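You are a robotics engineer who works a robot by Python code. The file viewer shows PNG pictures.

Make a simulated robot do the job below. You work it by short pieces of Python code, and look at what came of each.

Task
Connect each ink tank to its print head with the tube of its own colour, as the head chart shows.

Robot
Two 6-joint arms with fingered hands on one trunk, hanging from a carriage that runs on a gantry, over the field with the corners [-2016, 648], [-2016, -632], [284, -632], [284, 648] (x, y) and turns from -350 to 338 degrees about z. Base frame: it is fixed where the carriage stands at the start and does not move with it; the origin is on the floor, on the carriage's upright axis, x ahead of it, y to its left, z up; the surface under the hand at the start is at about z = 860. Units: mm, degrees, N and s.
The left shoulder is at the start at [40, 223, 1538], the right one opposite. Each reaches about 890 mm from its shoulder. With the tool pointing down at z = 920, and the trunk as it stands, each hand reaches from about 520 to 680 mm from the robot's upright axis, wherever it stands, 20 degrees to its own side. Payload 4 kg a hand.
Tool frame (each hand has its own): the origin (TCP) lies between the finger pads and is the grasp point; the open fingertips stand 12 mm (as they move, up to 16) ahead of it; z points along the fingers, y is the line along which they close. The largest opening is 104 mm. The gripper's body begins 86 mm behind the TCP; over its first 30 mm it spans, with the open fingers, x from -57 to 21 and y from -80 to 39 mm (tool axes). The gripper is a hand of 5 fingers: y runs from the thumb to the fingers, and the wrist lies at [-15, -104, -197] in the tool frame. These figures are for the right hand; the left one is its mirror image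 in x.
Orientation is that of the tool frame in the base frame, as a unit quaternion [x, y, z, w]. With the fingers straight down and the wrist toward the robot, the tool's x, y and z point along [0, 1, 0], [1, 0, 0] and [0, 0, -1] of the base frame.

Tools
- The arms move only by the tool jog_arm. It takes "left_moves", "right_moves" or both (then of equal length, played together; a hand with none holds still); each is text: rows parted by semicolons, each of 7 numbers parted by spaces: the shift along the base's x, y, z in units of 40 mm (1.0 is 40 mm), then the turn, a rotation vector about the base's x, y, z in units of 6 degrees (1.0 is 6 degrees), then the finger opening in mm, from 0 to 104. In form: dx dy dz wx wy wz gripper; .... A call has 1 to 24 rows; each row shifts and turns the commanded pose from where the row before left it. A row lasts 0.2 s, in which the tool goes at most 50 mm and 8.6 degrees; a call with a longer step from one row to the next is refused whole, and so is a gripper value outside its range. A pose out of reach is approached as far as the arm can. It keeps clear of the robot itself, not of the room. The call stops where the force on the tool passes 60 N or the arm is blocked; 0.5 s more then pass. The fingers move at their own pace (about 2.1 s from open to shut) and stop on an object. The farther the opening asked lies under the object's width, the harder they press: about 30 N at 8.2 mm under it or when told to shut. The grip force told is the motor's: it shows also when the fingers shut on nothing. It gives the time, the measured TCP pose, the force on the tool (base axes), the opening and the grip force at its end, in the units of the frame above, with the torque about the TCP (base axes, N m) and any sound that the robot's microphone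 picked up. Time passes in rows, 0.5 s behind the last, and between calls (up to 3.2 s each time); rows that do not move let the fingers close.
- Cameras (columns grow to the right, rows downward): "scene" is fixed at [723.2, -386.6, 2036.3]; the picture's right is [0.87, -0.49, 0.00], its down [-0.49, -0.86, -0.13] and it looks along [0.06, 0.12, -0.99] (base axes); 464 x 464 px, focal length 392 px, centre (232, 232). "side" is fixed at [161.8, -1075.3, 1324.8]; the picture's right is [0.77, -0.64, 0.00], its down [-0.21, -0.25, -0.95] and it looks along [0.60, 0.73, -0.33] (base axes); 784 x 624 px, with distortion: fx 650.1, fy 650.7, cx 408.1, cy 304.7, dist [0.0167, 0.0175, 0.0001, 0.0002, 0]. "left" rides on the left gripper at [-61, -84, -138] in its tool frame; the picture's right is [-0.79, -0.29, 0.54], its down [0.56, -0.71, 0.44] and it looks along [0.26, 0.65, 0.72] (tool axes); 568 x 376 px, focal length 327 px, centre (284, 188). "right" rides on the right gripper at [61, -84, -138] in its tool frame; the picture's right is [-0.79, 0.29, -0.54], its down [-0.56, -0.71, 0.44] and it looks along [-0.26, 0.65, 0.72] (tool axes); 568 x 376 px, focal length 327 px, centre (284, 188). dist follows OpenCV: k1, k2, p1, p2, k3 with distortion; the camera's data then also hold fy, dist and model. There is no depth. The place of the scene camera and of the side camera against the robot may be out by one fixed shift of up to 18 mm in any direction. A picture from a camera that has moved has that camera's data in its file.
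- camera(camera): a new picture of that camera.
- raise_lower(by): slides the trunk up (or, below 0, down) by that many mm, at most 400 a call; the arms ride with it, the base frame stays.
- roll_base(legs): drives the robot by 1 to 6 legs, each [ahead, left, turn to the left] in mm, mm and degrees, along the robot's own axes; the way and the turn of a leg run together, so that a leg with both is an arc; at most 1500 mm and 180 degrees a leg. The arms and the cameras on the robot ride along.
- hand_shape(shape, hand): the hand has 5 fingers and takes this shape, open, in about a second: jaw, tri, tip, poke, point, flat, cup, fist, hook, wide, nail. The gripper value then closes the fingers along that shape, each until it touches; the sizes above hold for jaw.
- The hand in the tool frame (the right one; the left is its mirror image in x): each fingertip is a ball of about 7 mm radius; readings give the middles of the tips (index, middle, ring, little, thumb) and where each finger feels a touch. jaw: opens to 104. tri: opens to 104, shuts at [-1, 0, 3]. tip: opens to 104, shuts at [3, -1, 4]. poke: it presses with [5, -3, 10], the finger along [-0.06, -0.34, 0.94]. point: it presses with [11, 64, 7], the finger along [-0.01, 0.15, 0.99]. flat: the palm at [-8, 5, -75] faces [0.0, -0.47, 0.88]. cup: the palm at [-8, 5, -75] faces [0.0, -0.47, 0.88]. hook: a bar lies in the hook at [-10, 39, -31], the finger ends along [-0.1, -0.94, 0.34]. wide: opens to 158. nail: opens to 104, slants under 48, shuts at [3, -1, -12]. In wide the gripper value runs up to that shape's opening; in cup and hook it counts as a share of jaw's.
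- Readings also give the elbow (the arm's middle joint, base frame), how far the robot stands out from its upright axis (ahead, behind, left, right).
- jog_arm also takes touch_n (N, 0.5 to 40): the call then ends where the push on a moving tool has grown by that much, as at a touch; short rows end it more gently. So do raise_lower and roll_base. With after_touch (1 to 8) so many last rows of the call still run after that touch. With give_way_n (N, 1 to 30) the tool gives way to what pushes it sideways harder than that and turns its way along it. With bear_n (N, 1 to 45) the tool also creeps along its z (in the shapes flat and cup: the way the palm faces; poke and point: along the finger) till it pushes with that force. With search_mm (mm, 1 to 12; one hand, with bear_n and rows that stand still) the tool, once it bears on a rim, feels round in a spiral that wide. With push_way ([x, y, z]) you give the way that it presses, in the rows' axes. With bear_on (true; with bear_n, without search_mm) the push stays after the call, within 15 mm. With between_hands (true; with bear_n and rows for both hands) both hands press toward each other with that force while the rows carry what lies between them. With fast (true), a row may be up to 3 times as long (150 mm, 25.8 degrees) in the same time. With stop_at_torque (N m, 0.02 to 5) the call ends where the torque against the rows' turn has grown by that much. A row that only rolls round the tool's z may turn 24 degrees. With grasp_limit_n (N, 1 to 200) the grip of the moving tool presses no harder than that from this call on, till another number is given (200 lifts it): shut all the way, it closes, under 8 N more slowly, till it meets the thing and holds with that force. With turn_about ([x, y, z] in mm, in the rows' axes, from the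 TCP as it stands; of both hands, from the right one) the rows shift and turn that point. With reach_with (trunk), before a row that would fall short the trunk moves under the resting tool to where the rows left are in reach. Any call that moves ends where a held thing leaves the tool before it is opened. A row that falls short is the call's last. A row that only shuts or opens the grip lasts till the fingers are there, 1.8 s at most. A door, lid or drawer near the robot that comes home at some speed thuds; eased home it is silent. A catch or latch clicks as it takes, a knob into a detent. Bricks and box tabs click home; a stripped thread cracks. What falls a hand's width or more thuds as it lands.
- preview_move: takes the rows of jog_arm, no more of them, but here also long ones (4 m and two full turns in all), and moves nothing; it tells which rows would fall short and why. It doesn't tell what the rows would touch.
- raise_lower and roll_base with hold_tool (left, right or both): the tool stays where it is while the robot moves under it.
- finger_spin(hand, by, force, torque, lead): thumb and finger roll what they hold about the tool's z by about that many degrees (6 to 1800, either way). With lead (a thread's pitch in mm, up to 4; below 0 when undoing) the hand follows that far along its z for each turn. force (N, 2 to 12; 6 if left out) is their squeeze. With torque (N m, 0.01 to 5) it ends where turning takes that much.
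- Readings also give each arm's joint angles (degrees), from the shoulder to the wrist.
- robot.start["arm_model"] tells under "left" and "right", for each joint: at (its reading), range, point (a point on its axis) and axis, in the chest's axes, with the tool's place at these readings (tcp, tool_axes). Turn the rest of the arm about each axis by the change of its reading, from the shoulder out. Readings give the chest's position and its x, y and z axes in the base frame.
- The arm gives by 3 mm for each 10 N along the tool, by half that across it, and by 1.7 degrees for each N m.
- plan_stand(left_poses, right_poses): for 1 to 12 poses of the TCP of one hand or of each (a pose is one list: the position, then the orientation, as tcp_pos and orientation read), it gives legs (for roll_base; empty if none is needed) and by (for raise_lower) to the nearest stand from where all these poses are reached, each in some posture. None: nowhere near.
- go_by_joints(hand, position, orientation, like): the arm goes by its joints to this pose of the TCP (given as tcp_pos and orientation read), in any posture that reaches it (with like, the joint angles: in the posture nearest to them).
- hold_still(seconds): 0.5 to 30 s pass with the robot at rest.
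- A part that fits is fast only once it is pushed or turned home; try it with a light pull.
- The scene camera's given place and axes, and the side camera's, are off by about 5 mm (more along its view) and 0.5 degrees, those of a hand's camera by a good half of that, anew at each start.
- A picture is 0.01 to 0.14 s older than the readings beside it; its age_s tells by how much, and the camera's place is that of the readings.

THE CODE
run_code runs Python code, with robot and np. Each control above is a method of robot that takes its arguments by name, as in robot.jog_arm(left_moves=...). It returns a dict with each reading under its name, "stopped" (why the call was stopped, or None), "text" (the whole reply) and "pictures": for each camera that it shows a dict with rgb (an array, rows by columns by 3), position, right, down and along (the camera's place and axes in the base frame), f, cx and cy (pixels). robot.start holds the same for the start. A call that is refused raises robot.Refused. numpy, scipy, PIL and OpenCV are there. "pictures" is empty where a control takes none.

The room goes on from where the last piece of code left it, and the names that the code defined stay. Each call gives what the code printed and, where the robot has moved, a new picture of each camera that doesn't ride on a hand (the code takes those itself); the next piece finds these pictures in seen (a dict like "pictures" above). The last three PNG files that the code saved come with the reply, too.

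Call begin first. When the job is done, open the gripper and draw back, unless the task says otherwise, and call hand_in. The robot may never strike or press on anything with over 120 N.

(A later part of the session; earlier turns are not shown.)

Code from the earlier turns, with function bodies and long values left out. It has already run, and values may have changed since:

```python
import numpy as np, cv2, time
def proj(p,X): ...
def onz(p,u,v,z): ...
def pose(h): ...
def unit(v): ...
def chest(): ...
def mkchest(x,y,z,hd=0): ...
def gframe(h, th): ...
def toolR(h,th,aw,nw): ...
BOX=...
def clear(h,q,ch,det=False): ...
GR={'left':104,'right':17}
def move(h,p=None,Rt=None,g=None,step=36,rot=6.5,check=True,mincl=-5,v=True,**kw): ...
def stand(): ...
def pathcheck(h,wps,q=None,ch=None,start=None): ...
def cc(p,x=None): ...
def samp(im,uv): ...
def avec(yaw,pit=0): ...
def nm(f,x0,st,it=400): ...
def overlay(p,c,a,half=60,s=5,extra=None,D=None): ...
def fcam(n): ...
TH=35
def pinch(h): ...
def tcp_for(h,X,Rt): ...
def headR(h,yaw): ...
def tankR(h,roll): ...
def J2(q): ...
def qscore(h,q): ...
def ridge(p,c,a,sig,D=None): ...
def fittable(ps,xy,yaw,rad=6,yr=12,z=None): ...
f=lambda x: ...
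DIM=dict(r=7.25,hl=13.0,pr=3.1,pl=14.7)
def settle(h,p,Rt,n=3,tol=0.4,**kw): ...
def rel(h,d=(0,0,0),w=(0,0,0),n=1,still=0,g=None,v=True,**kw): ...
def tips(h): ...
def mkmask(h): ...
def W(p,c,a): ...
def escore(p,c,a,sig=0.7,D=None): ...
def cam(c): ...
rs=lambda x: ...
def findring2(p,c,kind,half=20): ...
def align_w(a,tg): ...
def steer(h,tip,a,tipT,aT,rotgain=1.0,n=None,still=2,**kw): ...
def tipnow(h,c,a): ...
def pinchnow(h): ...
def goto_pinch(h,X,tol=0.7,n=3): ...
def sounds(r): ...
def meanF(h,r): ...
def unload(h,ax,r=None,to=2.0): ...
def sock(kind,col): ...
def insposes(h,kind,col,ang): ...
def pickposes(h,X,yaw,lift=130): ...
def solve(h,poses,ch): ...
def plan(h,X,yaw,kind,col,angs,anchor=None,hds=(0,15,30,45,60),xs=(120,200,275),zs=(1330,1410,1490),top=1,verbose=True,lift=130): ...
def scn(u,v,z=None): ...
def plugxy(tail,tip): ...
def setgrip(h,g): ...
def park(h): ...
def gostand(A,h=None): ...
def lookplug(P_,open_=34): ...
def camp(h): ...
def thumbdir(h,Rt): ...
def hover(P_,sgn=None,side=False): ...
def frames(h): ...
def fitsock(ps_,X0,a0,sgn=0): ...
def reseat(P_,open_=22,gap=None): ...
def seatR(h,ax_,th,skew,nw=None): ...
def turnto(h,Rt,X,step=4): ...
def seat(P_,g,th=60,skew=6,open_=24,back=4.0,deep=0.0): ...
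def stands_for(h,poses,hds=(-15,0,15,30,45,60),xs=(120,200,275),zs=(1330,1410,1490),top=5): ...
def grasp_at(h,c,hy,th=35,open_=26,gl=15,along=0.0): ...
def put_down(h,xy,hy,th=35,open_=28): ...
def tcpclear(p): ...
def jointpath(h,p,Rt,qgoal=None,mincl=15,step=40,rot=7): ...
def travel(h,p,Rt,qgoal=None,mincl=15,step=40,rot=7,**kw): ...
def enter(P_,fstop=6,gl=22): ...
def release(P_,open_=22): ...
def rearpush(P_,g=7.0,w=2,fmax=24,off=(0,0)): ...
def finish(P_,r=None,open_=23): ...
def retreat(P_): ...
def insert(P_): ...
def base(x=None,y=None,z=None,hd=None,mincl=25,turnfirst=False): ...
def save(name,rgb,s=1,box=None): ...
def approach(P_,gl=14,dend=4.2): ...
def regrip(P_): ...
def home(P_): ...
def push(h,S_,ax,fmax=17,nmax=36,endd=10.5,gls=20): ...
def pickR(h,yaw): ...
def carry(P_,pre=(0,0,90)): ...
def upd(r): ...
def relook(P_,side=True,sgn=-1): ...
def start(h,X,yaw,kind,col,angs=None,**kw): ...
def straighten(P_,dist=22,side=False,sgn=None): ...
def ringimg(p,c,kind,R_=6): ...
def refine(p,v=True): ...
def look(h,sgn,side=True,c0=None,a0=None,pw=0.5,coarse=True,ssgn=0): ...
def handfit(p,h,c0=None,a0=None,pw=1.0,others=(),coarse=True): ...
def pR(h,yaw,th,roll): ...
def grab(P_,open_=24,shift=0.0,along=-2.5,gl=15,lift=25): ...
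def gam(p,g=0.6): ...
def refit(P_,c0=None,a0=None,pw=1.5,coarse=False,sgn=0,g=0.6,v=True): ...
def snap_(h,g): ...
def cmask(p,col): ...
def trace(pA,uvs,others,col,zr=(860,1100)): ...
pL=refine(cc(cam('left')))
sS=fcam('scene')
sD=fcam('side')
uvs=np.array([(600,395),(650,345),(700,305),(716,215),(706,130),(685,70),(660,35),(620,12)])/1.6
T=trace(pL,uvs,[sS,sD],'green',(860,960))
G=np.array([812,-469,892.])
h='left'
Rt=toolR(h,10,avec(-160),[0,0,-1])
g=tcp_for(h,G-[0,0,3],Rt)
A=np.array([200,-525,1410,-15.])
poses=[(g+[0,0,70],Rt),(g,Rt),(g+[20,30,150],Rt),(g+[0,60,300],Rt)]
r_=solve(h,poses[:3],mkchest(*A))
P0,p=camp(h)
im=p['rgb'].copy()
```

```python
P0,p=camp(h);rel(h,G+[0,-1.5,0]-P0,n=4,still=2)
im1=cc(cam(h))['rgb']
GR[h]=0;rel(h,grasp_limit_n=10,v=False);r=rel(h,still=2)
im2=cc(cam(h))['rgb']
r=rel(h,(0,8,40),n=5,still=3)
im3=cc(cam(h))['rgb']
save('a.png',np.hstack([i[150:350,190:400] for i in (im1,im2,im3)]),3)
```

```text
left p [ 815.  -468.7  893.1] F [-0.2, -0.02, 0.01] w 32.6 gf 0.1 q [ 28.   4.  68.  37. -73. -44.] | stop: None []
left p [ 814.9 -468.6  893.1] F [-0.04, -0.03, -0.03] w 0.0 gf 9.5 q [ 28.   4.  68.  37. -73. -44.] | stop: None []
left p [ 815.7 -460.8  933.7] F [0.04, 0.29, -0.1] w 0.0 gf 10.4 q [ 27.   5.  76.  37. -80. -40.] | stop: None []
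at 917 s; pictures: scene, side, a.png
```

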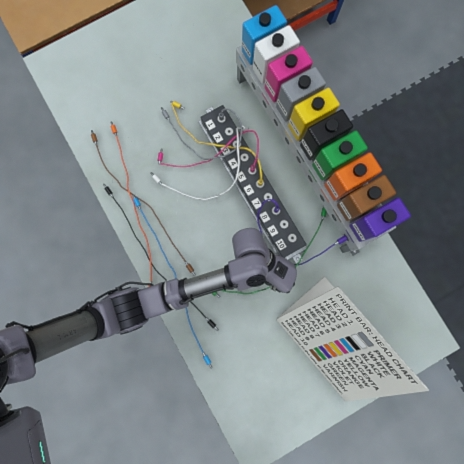

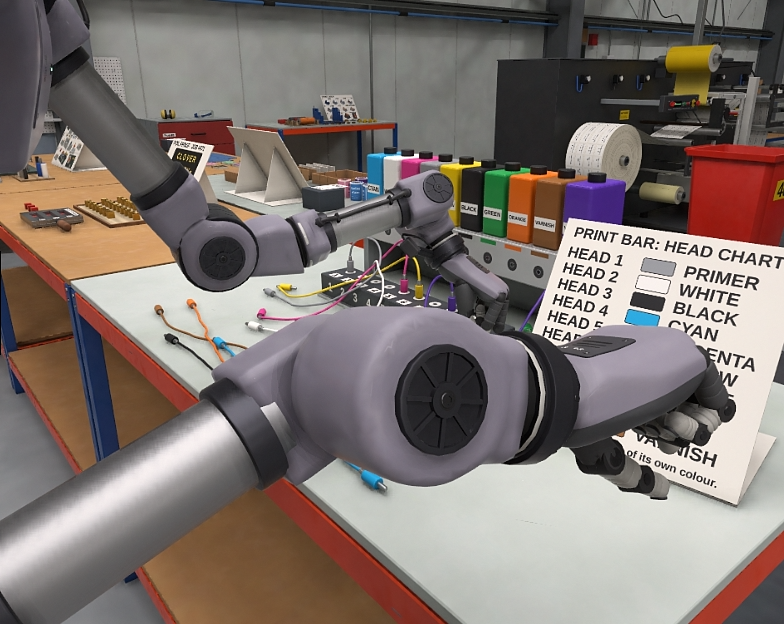

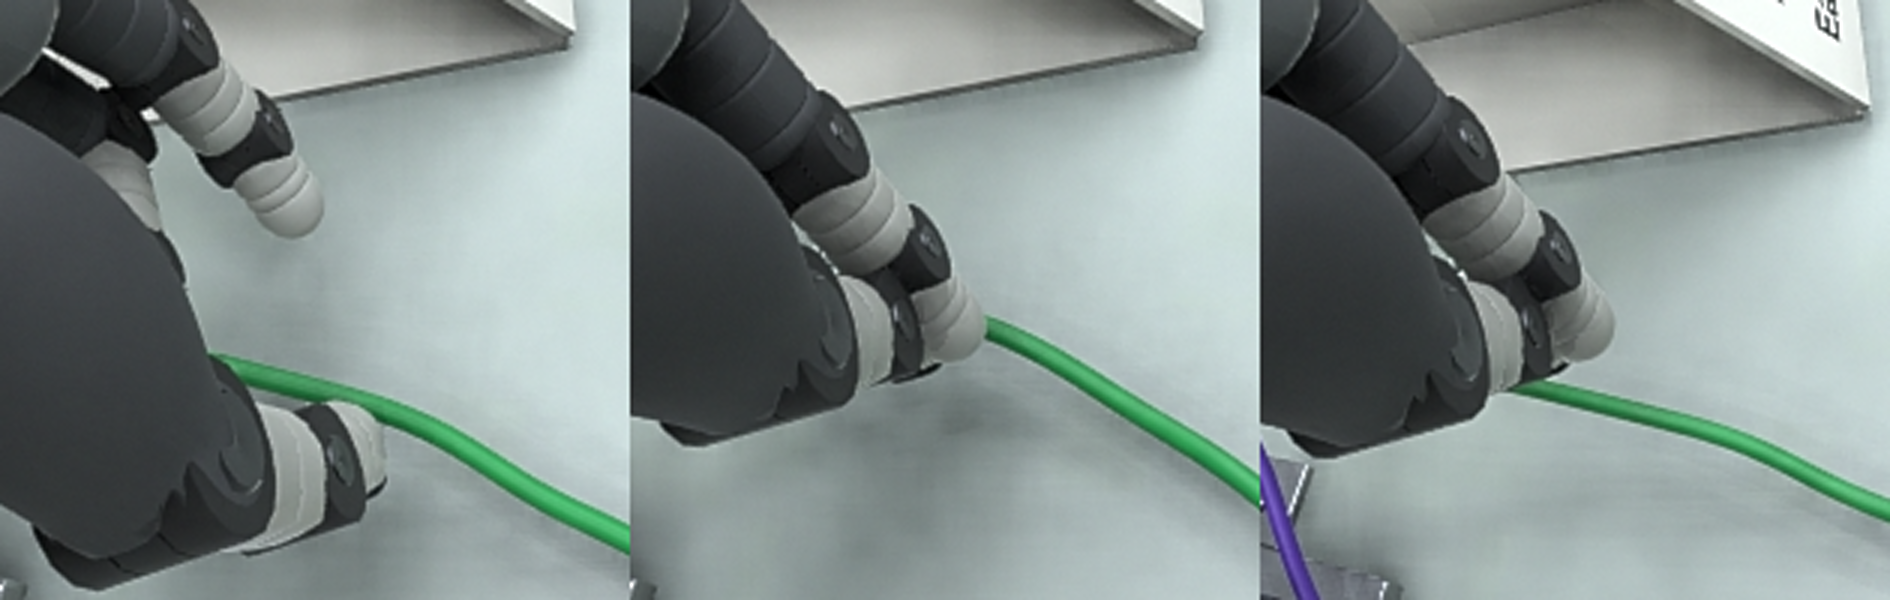

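```python
GR[h]=36;rel(h,still=1,v=False)
P0,p=camp(h);rel(h,G+[0,0,22]-P0,n=3,still=2,v=False)
P0,p=camp(h);rel(h,G+[3,0,-13]-P0,n=5,still=3)
im1=cc(cam(h))['rgb']
GR[h]=0;rel(h,grasp_limit_n=10,v=False);r=rel(h,still=2)
im2=cc(cam(h))['rgb']
r=rel(h,(0,8,45),n=5,still=3)
im3=cc(cam(h))['rgb']
save('a.png',np.hstack([i[150:350,190:400] for i in (im1,im2,im3)]),3)
```

```text
left p [ 818.1 -466.9  881.1] F [-0.48, 0.46, -0.09] w 34.3 gf 0.0 q [ 29.   4.  63.  37. -71. -46.] | stop: None []
left p [ 818.  -467.   881.1] F [0.12, -0.06, 0.27] w 0.1 gf 10.1 q [ 29.   4.  64.  37. -71. -46.] | stop: None []
left p [ 818.1 -460.8  925.5] F [-0.29, -0.1, 0.23] w 0.1 gf 10.1 q [ 28.   5.  73.  37. -78. -41.] | stop: None []
at 928 s; pictures: scene, side, a.png
```

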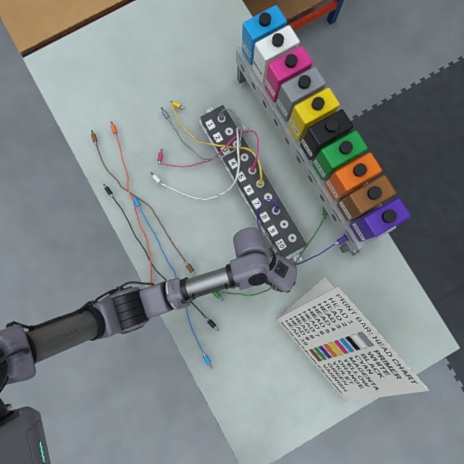

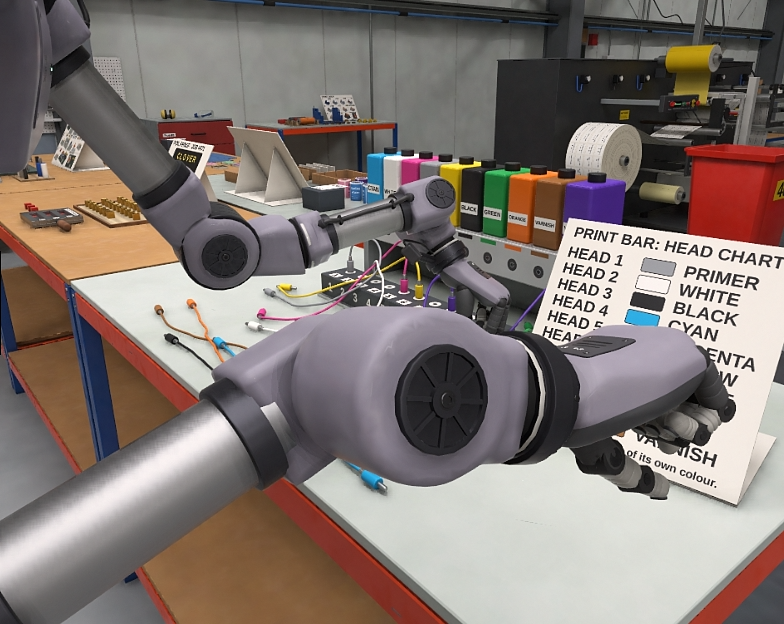

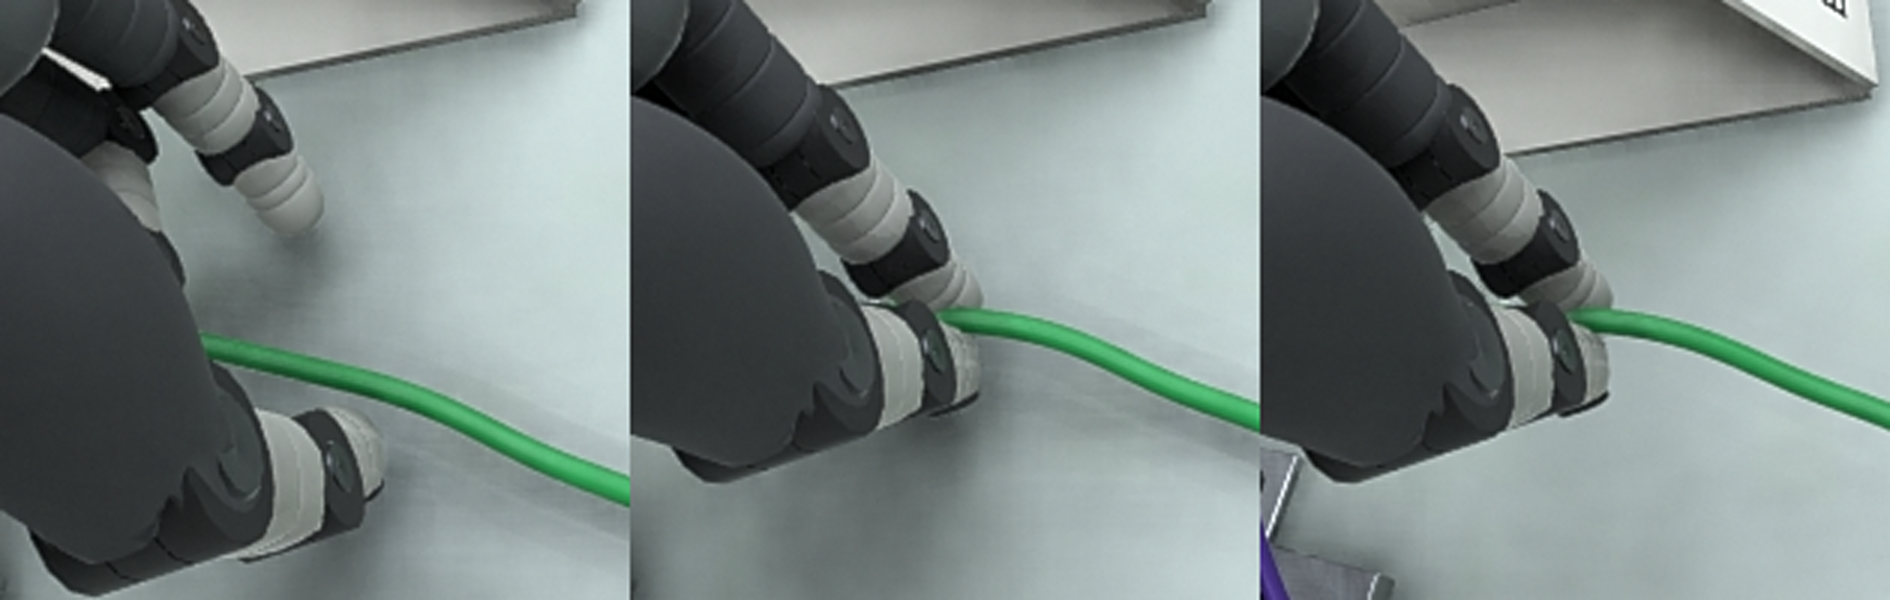

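```python
p0,R0=pose(h)
for tgt in ([835,-430,1010],[850,-400,1110]):
    r=move(h,tgt,R0,step=15,v=False);r=rel(h,still=3)
save('a.png',cc(cam(h))['rgb'],2)
s=fcam('scene');save('b.png',s['rgb'],5,(180,150,400,340))
```

```text
left p [ 835.5 -429.1 1011.6] F [0.39, -0.08, -0.23] w 0.1 gf 9.9 q [ 31.  10.  82.  41. -89. -34.] | stop: None []
left p [ 851.2 -401.9 1109.1] F [0.21, -0.06, -0.38] w 0.1 gf 10.2 q [ 38.  16.  87.  47. -99. -27.] | stop: None []
at 934 s; pictures: scene, side, a.png, b.png
```

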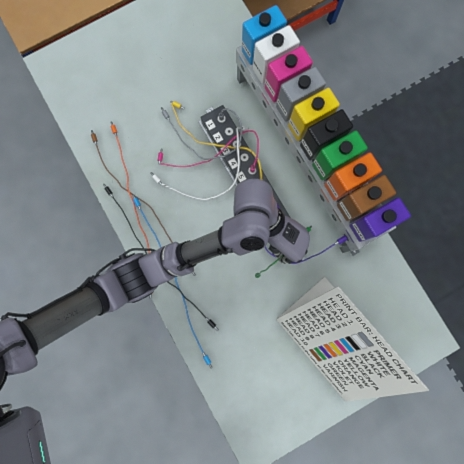

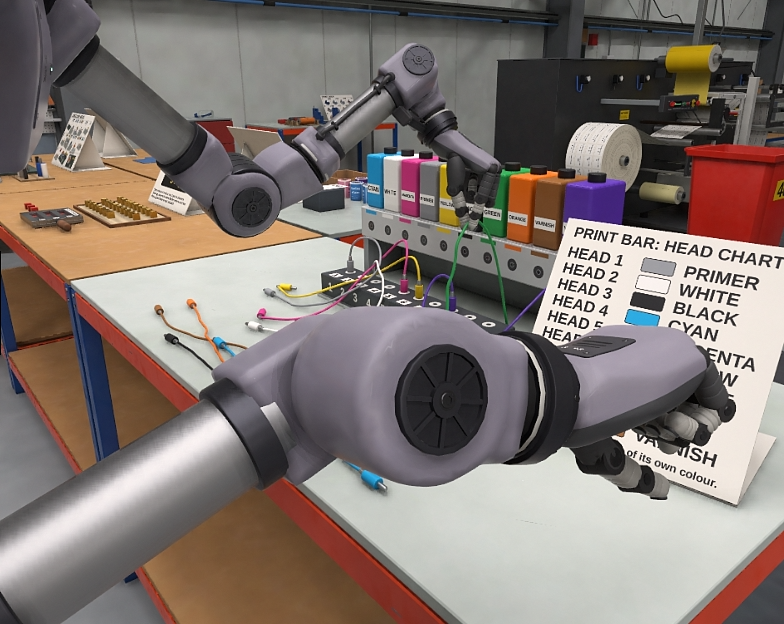

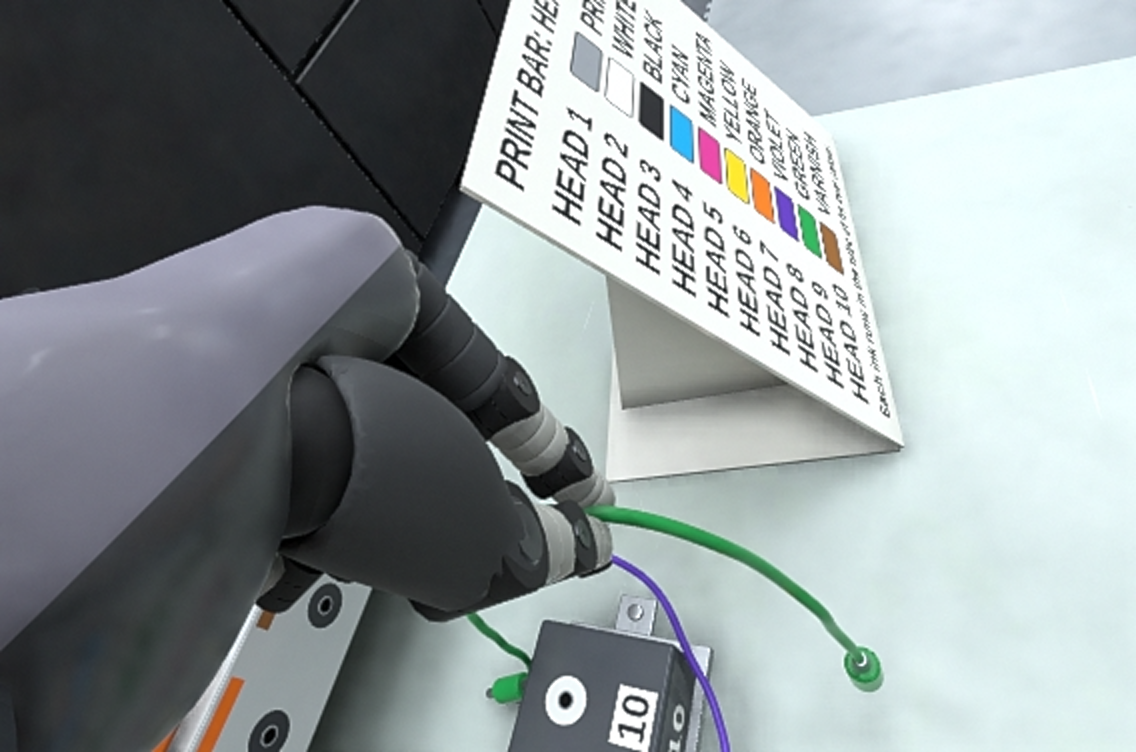

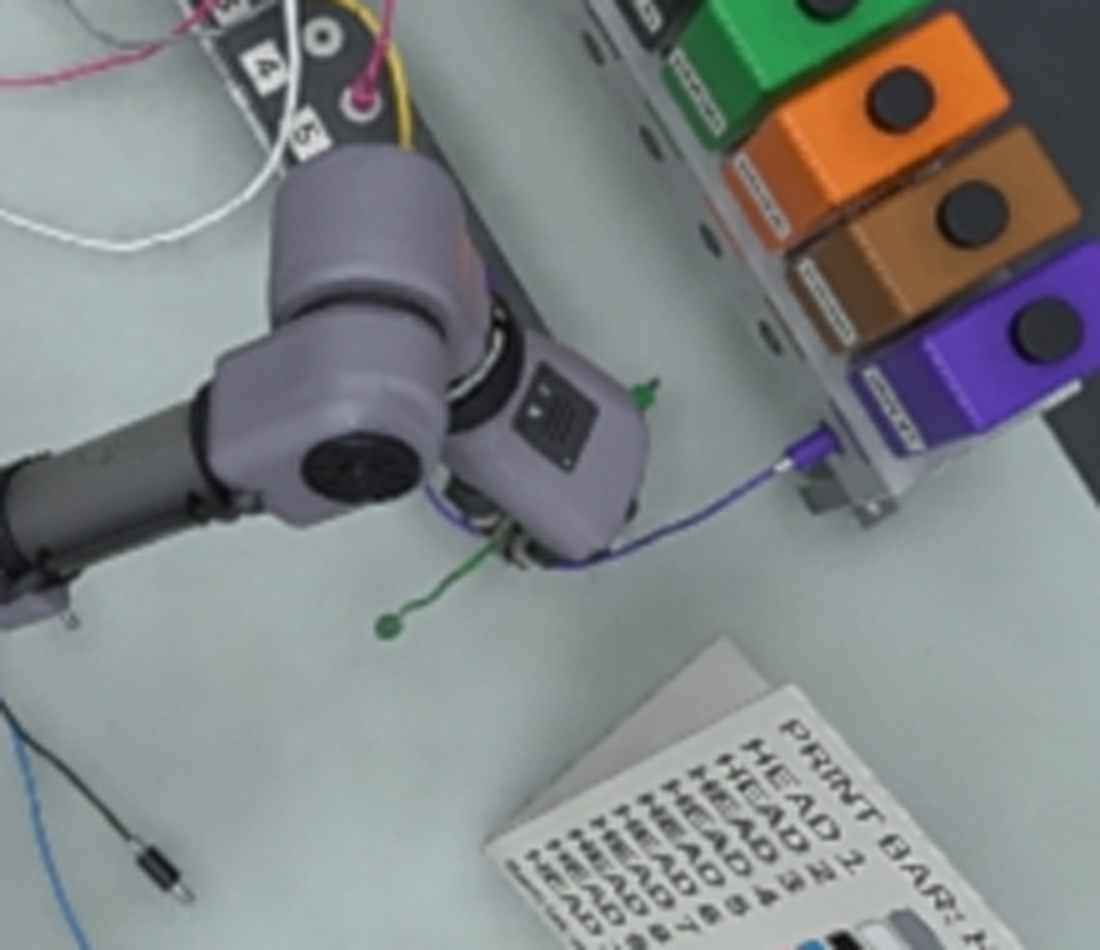

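```python
base(z=stand()[2]+150);r=rel(h,still=3)
ims=[cc(cam(h))['rgb']]
p0,R0=pose(h)
r=move(h,p0+[-90,0,0],R0,step=10,v=False);r=rel(h,still=3)
ims.append(cc(cam(h))['rgb'])
save('a.png',np.hstack(ims),1.6)
```

```text
stand [ 197.8 -518.9 1558.2  -14. ]
left p [ 849.  -400.6 1257.7] F [0.12, 0.24, -0.56] w 0.1 gf 10.1 q [ 38.  16.  87.  47. -99. -27.] | stop: None []
left p [ 761.  -400.3 1257.8] F [0.01, -0.12, -0.5] w 0.1 gf 10.4 q [  24.   19.  111.   52. -102.  -16.] | stop: None []
at 941 s; pictures: scene, side, a.png
```

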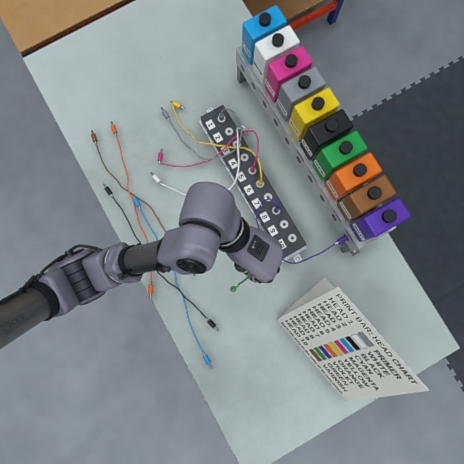

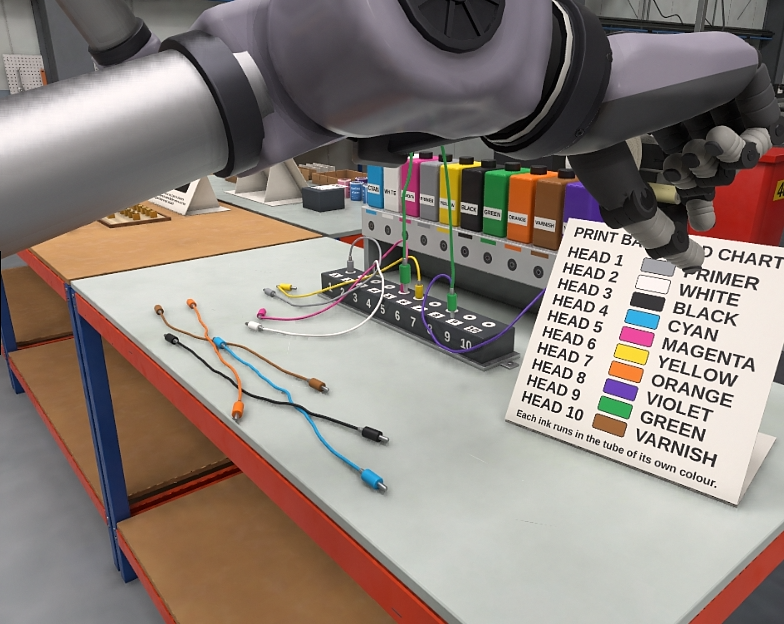

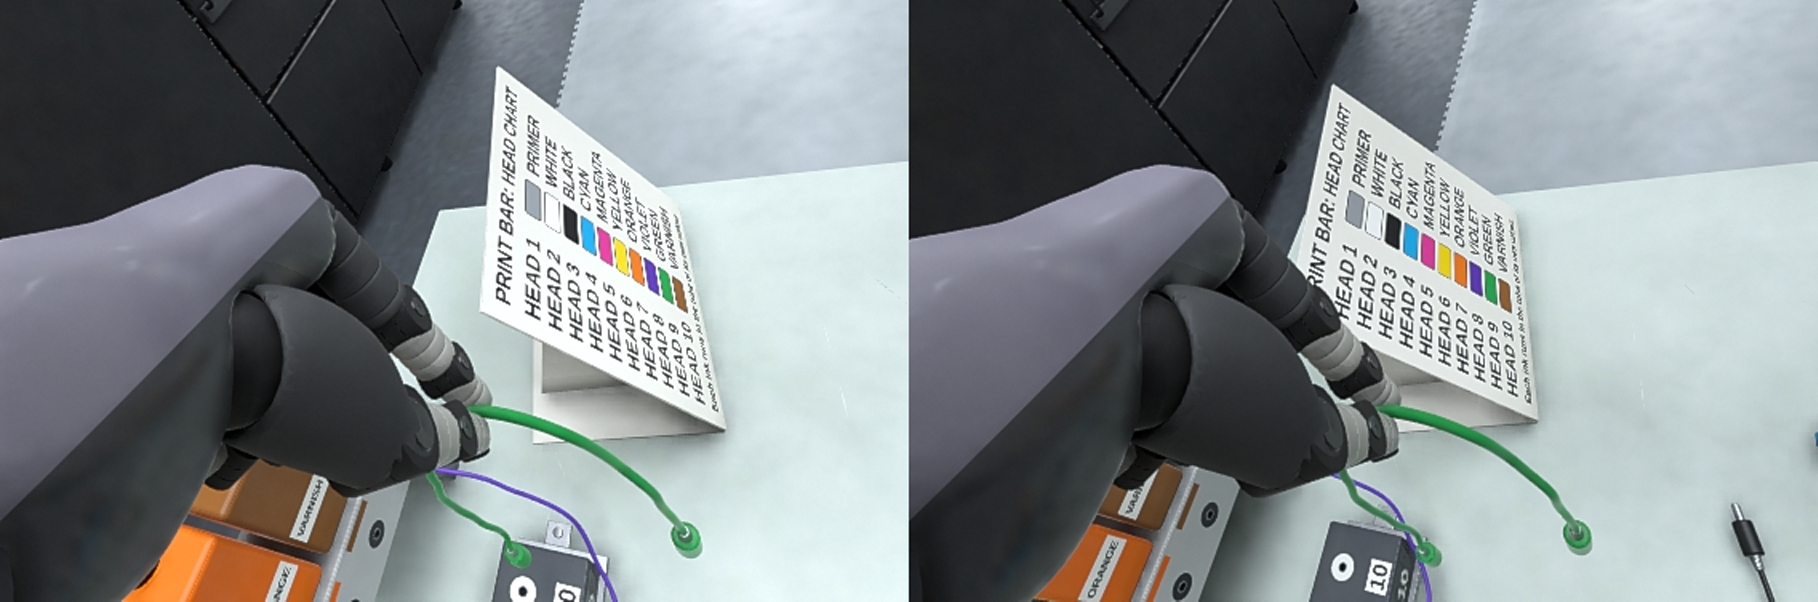

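```python
p0,R0=pose(h)
move(h,[755,-455,1257],R0,step=10,v=False);rel(h,still=5,v=False)
base(z=stand()[2]-78);rel(h,still=5)
wps=[(755,-435,1160),(755,-400,1125),(755,-350,1075),(755,-290,1015),(755,-235,955),(755,-195,892)]
print(pathcheck(h,[(np.array(w,float),R0) for w in wps]))
for w in wps: r=move(h,w,R0,step=12,v=False)
r=rel(h,still=2)
```

```text
stand [ 197.8 -518.9 1480.5  -14. ]
left p [ 754.6 -455.1 1179.6] F [0.05, 0.08, -0.3] w 0.1 gf 9.9 q [  26.    7.  111.   40. -107.  -18.] | stop: None []
{'ok': True, 'm': 12, 'cl': 52, 'sm': 47, 'j2': 11, 'q': array([ 20.,  32.,  52.,  71., -70., -70.])}
left p [ 756.3 -192.8  892.7] F [0.12, 0.03, -0.13] w 0.1 gf 10.3 q [ 20.  32.  52.  71. -70. -71.] | stop: None []
at 959 s; pictures: scene, side
```

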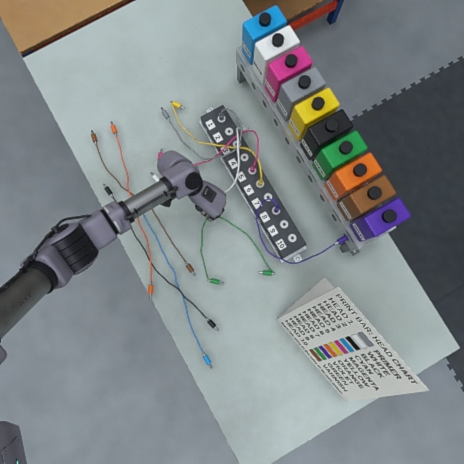

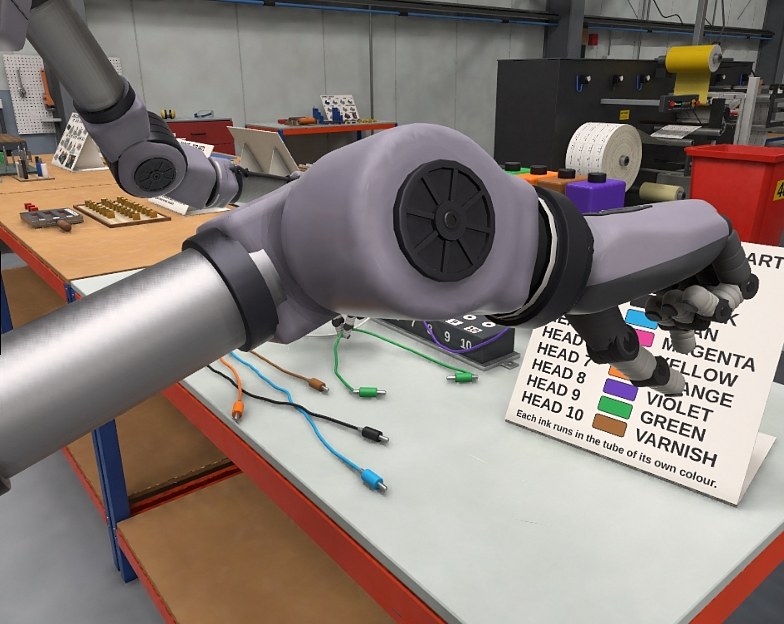

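```python
p0,R0=pose(h)
move(h,[750,-135,900],R0,step=8,v=False);move(h,[752,-175,885],R0,step=8,v=False)
GR[h]=36;rel(h,still=1,v=False);rel(h,(0,0,70),n=5,v=False);rel(h,(-90,40,110),n=5,still=1)
s=fcam('scene');save('b.png',s['rgb'],6,(140,150,340,340))
```

```text
left p [ 664.2 -135.2 1064.2] F [0.3, 0.5, 0.1] w 36.2 gf 0.1 q [-29.  84.  99. 123. -41. -57.] | stop: None []
at 967 s; pictures: scene, side, b.png
```

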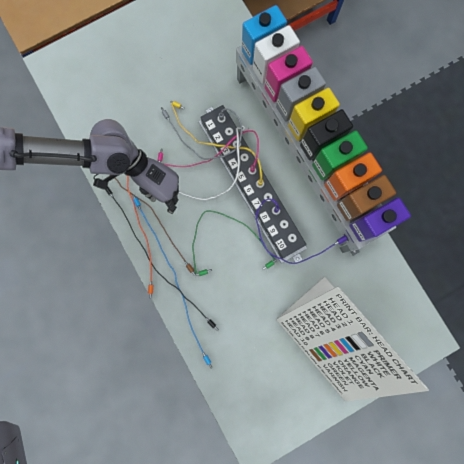

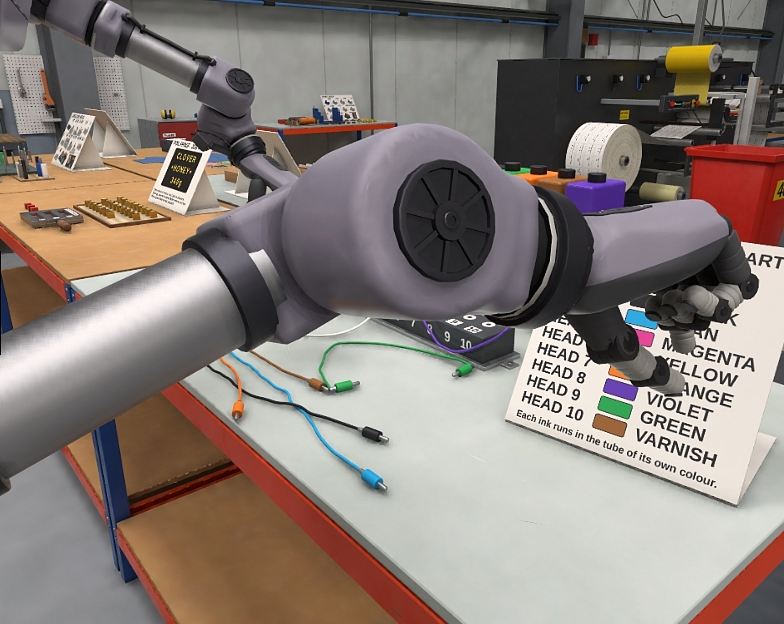

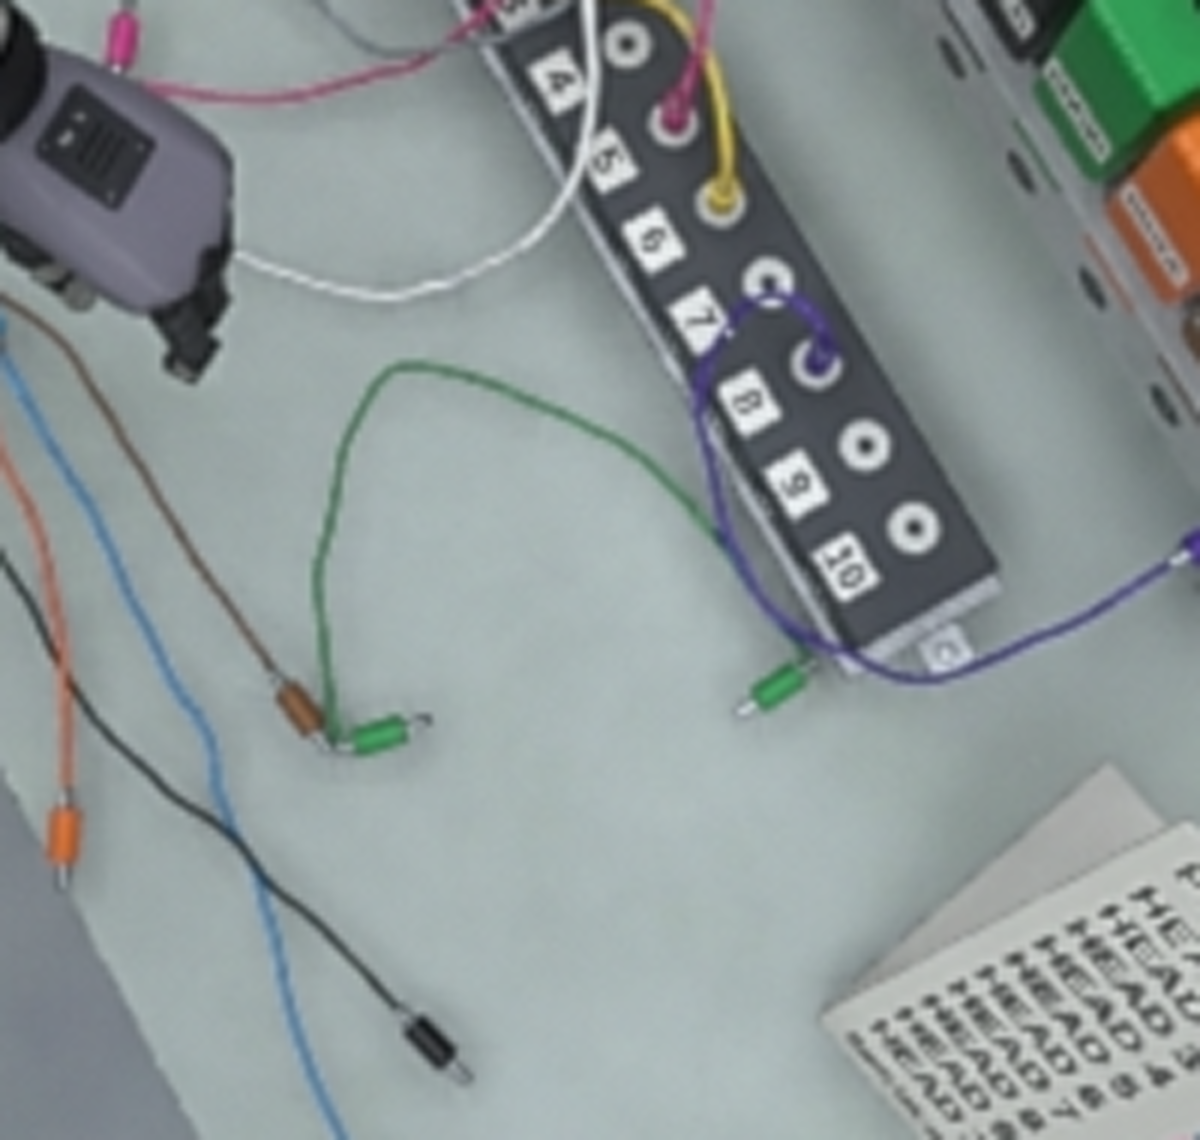

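```python
def contour(p,c,a,D=None):
    D=D or DIM;r,hl,pr,pl=D['r'],D['hl'],D['pr'],D['pl']
    v=p['position']-c;vp=v-a*(a@v);dist=np.linalg.norm(vp);e=vp/dist;s=np.cross(a,e)
    X=[];N=[];W=[]
    def side(ts,rs,w):
        for sg in(1,-1):
            rs_=np.ones(len(ts))*rs;k=rs_/dist;n=sg*np.sqrt(1-k*k)[:,None]*s+k[:,None]*e
            X.append(c+ts[:,None]*a+n*rs_[:,None]);N.append(n);W.append(np.ones(len(ts))*w)
    side(np.linspace(-hl+2,hl-2,12),r,1)
    side(np.linspace(hl+3,hl+pl-3.5,7),pr,1.3)
    side(np.linspace(-hl-9,-hl-3,4),np.linspace(2.7,3.5,4),0.5)
    vv=unit(v);ap=unit(a-vv*(a@vv));ang=np.linspace(-1.1,1.1,7);n=np.cos(ang)[:,None]*ap+np.sin(ang)[:,None]*s
    X.append(c+a*(hl+pl-pr)+n*pr);N.append(n);W.append(np.ones(7)*0.7)
    for sg in(1,-1):
        ce=c+sg*a*hl;facing=(p['position']-ce)@(sg*a)>0;us=np.array([-.76,-.62,.62,.76]) if facing else np.array([-.76,-.6,-.3,0,.3,.6,.76])
        rr=r-0.9;X.append(ce+rr*(us[:,None]*s+(-1 if facing else 1)*np.sqrt(1-us**2)[:,None]*e));N.append(np.tile(sg*ap,(len(us),1)));W.append(np.ones(len(us))*4/len(us))
    X=np.vstack(X);N=np.vstack(N);uv=proj(p,X);n=proj(p,X+N*.5)-uv;n/=np.linalg.norm(n,axis=1)[:,None]+1e-9
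    W=np.concatenate(W)
    if 'wclip' in p: W[:53]=W[:53]*p['wclip']
    return uv,n,W
TS=np.r_[np.zeros(24),np.tile(np.linspace(16,24.2,7),2),np.zeros(8),np.ones(7)*27.5]
def track(P_,v=False,g=0.65,wn=1.0,clip=True):
    h=P_['h'];S_,ax_=sock(P_['kind'],P_['col']);p=gam(refine(cc(cam(h)),False),g);p['sgn']=0;p['k']=28;p['mask']=mkmask(h)
    c0,a0=P_['c'],P_['a'];n_=gframe(h,TH)[1];n_=unit(n_-a0*(a0@n_));b_=np.cross(n_,a0);B=np.c_[a0,b_,n_]
    cw,aw=W(p,c0,a0)
    if clip: p['wclip']=((cw[None]+TS[:,None]*aw-S_)@ax_<-1.0).astype(float)
    def pos(x): return c0+B@x[:3],unit(a0+np.radians(x[3])*b_+np.radians(x[4])*n_)
    def f(x,sig=0.7):
        c,a=pos(x);return -escore(p,p['tp']+p['tR']@c,p['tR']@a,sig)+wn*0.02*((x[2]/1.5)**2+(x[4]/4)**2)+0.0006*((x[0]/2)**2+(x[1]/2)**2+(x[3]/6)**2)
    C=[np.array([i,j,0,k,0.]) for i in (-4.5,-3,-1.5,0,1.5) for j in (-2.4,-1.6,-.8,0,.8,1.6,2.4) for k in np.arange(-12,12.1,3)]
    s=[f(x,1.2) for x in C];best=None
    for x in [np.zeros(5)]+[C[i] for i in np.argsort(s)[:3]]:
        r=nm(f,x,[.5,.5,.5,1.5,1.5],400)
        if best is None or r.fun<best.fun: best=r
    c,a=pos(best.x);P_['c'],P_['a']=c,a;cw,aw=W(p,c,a)
    L_=P_['L']=dict(c=c,a=a,cw=cw,aw=aw,tip=cw+aw*27.7,ball=cw+aw*24.6,p=p,x=best.x,s=-best.fun,im=overlay(p,cw,aw,50,3,extra=S_[None]))
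    if v: print('track dx',best.x,'s',round(-best.fun,2),'tip-S',L_['tip']-S_,aw)
    return L_
def tilt(aw,ax): return np.degrees(np.arccos(np.clip(aw@ax,-1,1)))
def latv(v,ax): return v-ax*(v@ax)
def tomouth(P_,gap=2.5,off=(0,0,0)):
    h=P_['h'];S_,ax_=sock(P_['kind'],P_['col']);S2=S_+np.array(off,float);L_=track(P_);P_['ims']=[]
    if (S_-L_['tip'])@ax_>14:
        w=align_w(L_['aw'],ax_);gain=min(0.8,7/max(np.linalg.norm(w),1e-3))
        steer(h,L_['tip'],L_['aw'],S2-ax_*11,ax_,rotgain=gain,v=False);L_=track(P_,True);P_['ims'].append(L_['im'])
    for k in range(6):
        cur=(S2-L_['tip'])@ax_;lat=latv(S2-L_['ball'],ax_)
        if np.linalg.norm(lat)<0.65 and abs(cur-gap)<1.2: break
        tg=gap if np.linalg.norm(lat)<2 and cur<7 else gap+2
        rel(h,(lat+ax_*(cur-tg))*(1 if k<2 else 0.7),n=2,still=2,v=False);L_=track(P_)
    P_['ims'].append(L_['im']);print('mouth: ball off',latv(L_['ball']-S2,ax_),'gap',round(float((S2-L_['tip'])@ax_),1),'axis',L_['aw'],'tilt',round(tilt(L_['aw'],ax_),1),'s',round(L_['s'],2))
    return L_
def enter2(P_,dend=5.5,off=(0,0,0)):
    h=P_['h'];S_,ax_=sock(P_['kind'],P_['col']);S2=S_+np.array(off,float);L_=P_['L']
    r=rel(h,still=4,v=False);F0=meanF(h,r);F=F0*0;out=[];ok=False;rim=0
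    for i in range(18):
        dep=(L_['tip']-S_)@ax_;fa=-F@ax_;lF=latv(F,ax_);e=latv(S2-L_['ball'],ax_);up=latv(S_-L_['cw'],ax_)
        if dep>3.2: d=ax_*(1.4 if fa<3 else 0.5)+np.clip(up*0.5,-1.2,1.2)
        elif fa>1.3 or np.linalg.norm(lF)>1.2:
            rim+=1;d=ax_*(0.5 if fa<2 else -0.2)+(unit(lF)*0.8 if np.linalg.norm(lF)>0.6 else 0)
        else: d=ax_*1.3+np.clip(e*0.5,-.6,.6)
        r=rel(h,d,still=4,v=False);L_=track(P_);dep=(L_['tip']-S_)@ax_;F=meanF(h,r)-F0;fa=-F@ax_
        out.append(f"[{dep:.1f} {fa:.1f} l{latv(F,ax_)[np.abs(ax_)<.5].round(1)} t{tilt(L_['aw'],ax_):.0f}]")
        if r['stopped']: break
        if dep<3.2 and (fa>3.5 or rim>=5): break
        if dep>dend or (fa>4.5 and dep>4): ok=True;break
    print(' '.join(out),'entered' if ok else 'MISSED','ball',L_['ball']-S_,'axis',L_['aw'],F);P_['ims'].append(L_['im']);save('b.png',np.hstack(P_['ims']),1.5);return ok
X,yaw=plugxy((140+378/6,150+736/6),(140+428/6,150+719/6));print(X,yaw)
PLN=start('left',X,yaw,'h','green')
```

```text
[ 658.89 -326.06  867.3 ] -10.940774730147606
63.6 left A [ 120. -600. 1330.  -15.] yB -600 ang -30 [ -3.   3. 101. -37. -81. 121.] [ 27.  19.  66.  29. -22. -69.] {'ok': True, 'm': 17, 'cl': 117, 'sm': 60, 'j2': 3, 'q': array([ 10.,  26., 100.,  15., -38., -45.])} {'table': (58, 18), 'bar': (17, 19), 'rack': (106, 17), 'tanks': (122, 16), 'cam': (570, 0), 'bench2': (806, 11), 'chart': (139, 15)}
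(joint path) left p [ 665.3 -321.4 1154.1] F [-0.1, -0.6, -0.8] w 36.2 gf 0.0 q [-30.  18. 138.   0. -35.  -0.] | stop: None []
Traceback (most recent call last):
  File "code71", line 8, in start
    P_=o[0];gostand(P_['A'],h);lookplug(P_);return P_
            ~~~~~~~^^^^^^^^^^^
  File "code36", line 38, in gostand
    base(*A,turnfirst=True)
    ~~~~^^^^^^^^^^^^^^^^^^^
  File "code63", line 4, in base
    a=stand();return _base(x,y,z,hd,min(mincl,basecheck(a,a)-1),turnfirst)
                     ~~~~~^^^^^^^^^^^^^^^^^^^^^^^^^^^^^^^^^^^^^^^^^^^^^^^^
  File "code8", line 24, in base
    if cl<mincl: raise Exception(f'base path {s_} clearance {cl}')
                 ^^^^^^^^^^^^^^^^^^^^^^^^^^^^^^^^^^^^^^^^^^^^^^^^^
Exception: base path xy clearance -24.229983777484833
at 970 s; pictures: scene, side
```

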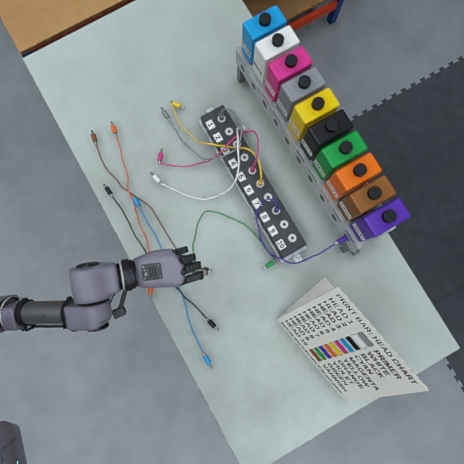

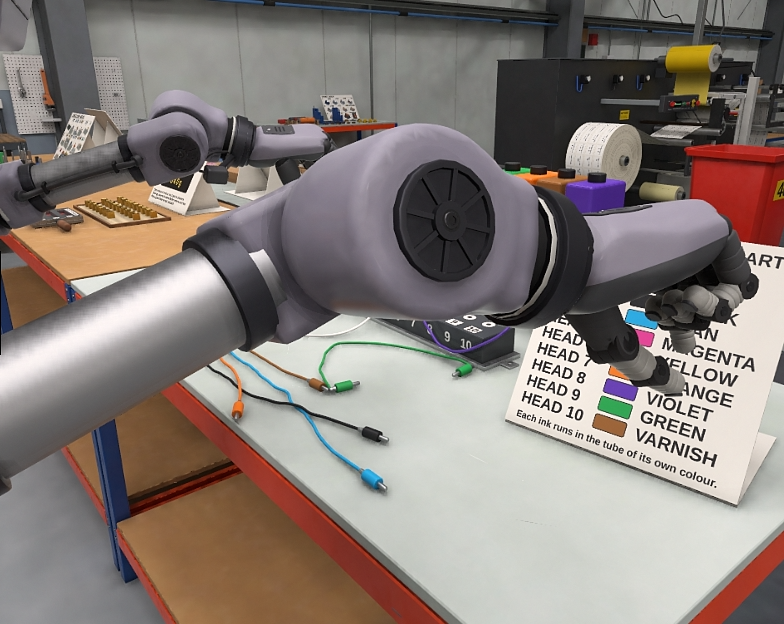

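```python
base(z=1330)
PLN=start('left',X,yaw,'h','green')
```

```text
stand [ 197.8 -518.9 1330.5  -14. ]
63.6 left A [ 120. -600. 1330.  -15.] yB -600 ang -30 [ -3.   3. 101. -37. -81. 121.] [ 27.  19.  66.  29. -22. -69.] {'ok': True, 'm': 17, 'cl': 117, 'sm': 60, 'j2': 3, 'q': array([ 10.,  26., 100.,  15., -38., -45.])} {'table': (58, 18), 'bar': (17, 19), 'rack': (106, 17), 'tanks': (122, 16), 'cam': (570, 0), 'bench2': (806, 11), 'chart': (139, 15)}
stand [ 119.1 -602.7 1330.7  -15. ]
left p [ 620.  -319.   996.9] F [0.5, 0.7, -0.8] w 34.7 gf 0.1 q [  -1.    3.  124.  -38. -101.  107.] | stop: None []
plug [ 660.3  -325.98  867.3 ] -11.7 0.59
at 981 s; pictures: scene, side, a.png
```

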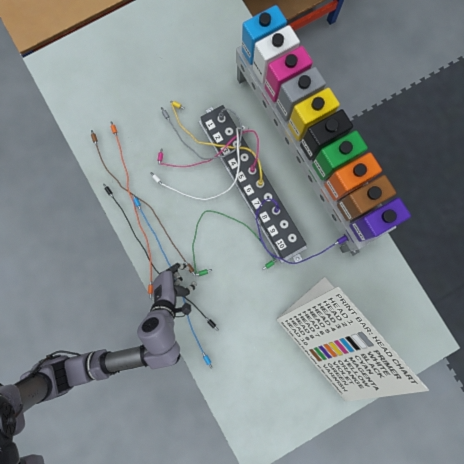

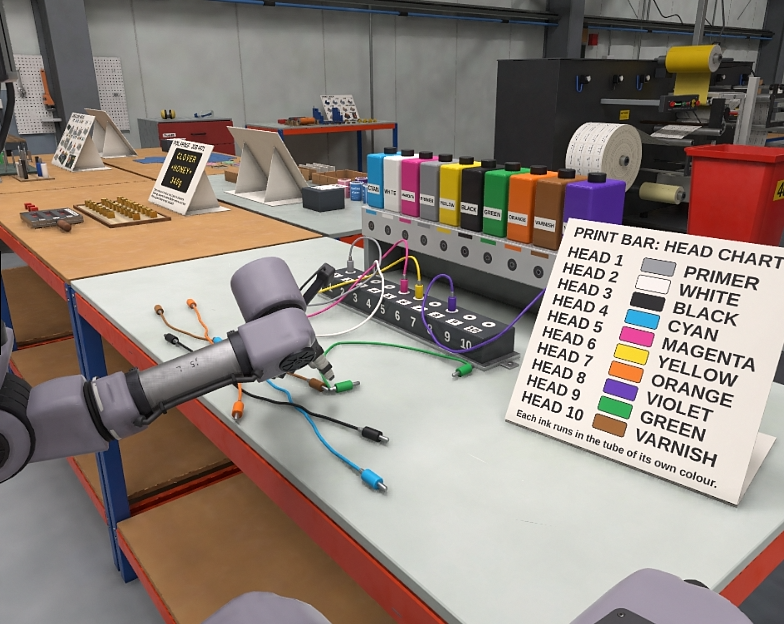

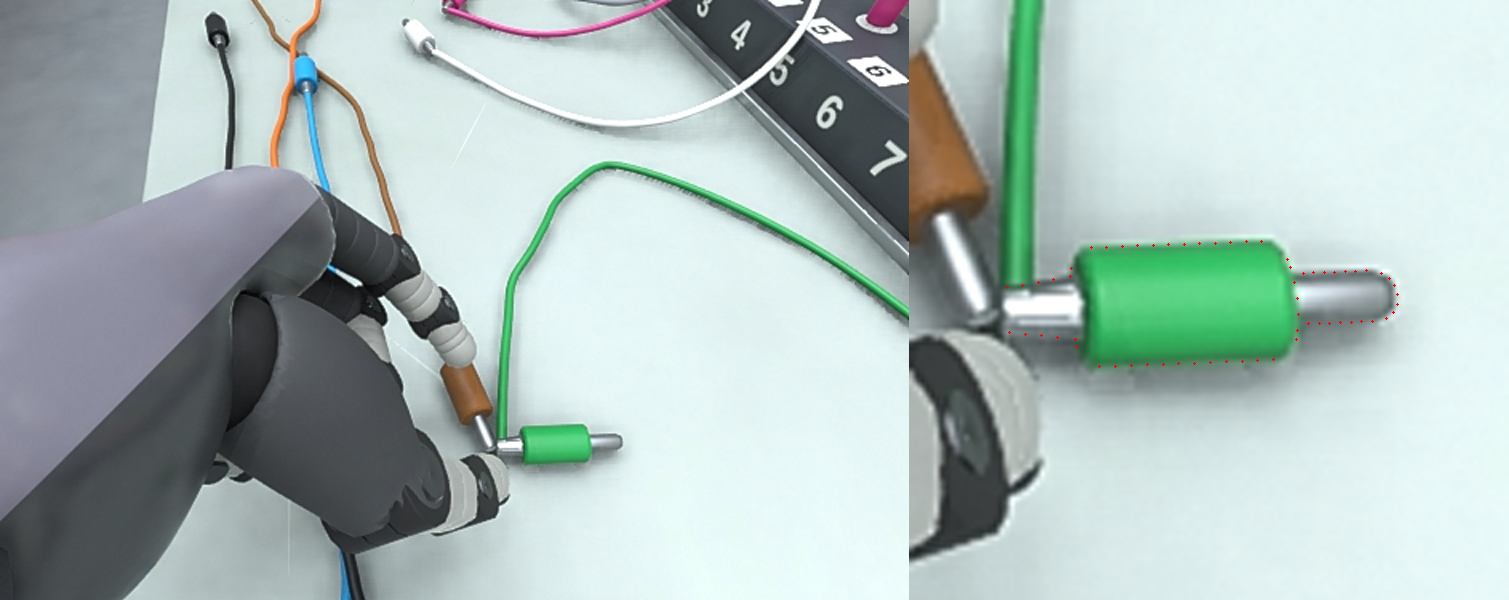

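```python
ok=grab(PLN);print(ok)
```

```text
touch at [-0.38  0.45  1.19] [-0.2   0.11  2.17] [[-3.3, 18.5, 12.3], None, None, None, None]
left p [ 652.2 -323.7  870.9] F [0.57, -1.59, 3.56] w 10.2 gf 15.0 q [ -4.   3. 102. -36. -80. 121.] | stop: None ['left_touch: [[-3.5, 6.0, 4.3], -, -, -, [1.4, -9.1, 4.9]]']
left p [ 651.5 -324.2  893.8] F [-0.22, 0.27, 0.08] w 9.5 gf 6.4 q [ -4.   3. 106. -36. -84. 118.] | stop: None ['left_touch: [[-4.1, 6.0, 4.5], -, -, -, [-0.8, -7.5, 4.5]]']
[-6.6, 9.8, 3.9] [-0.2, -13.0, 3.5] []
handfit c(a,b,n)=[ 2.31 -1.65  3.79] ang(b,n)=[ 0.1  -0.42] tip=[30.01 -1.6   3.59] s=0.349
True
at 994 s; pictures: scene, side, c.png
```

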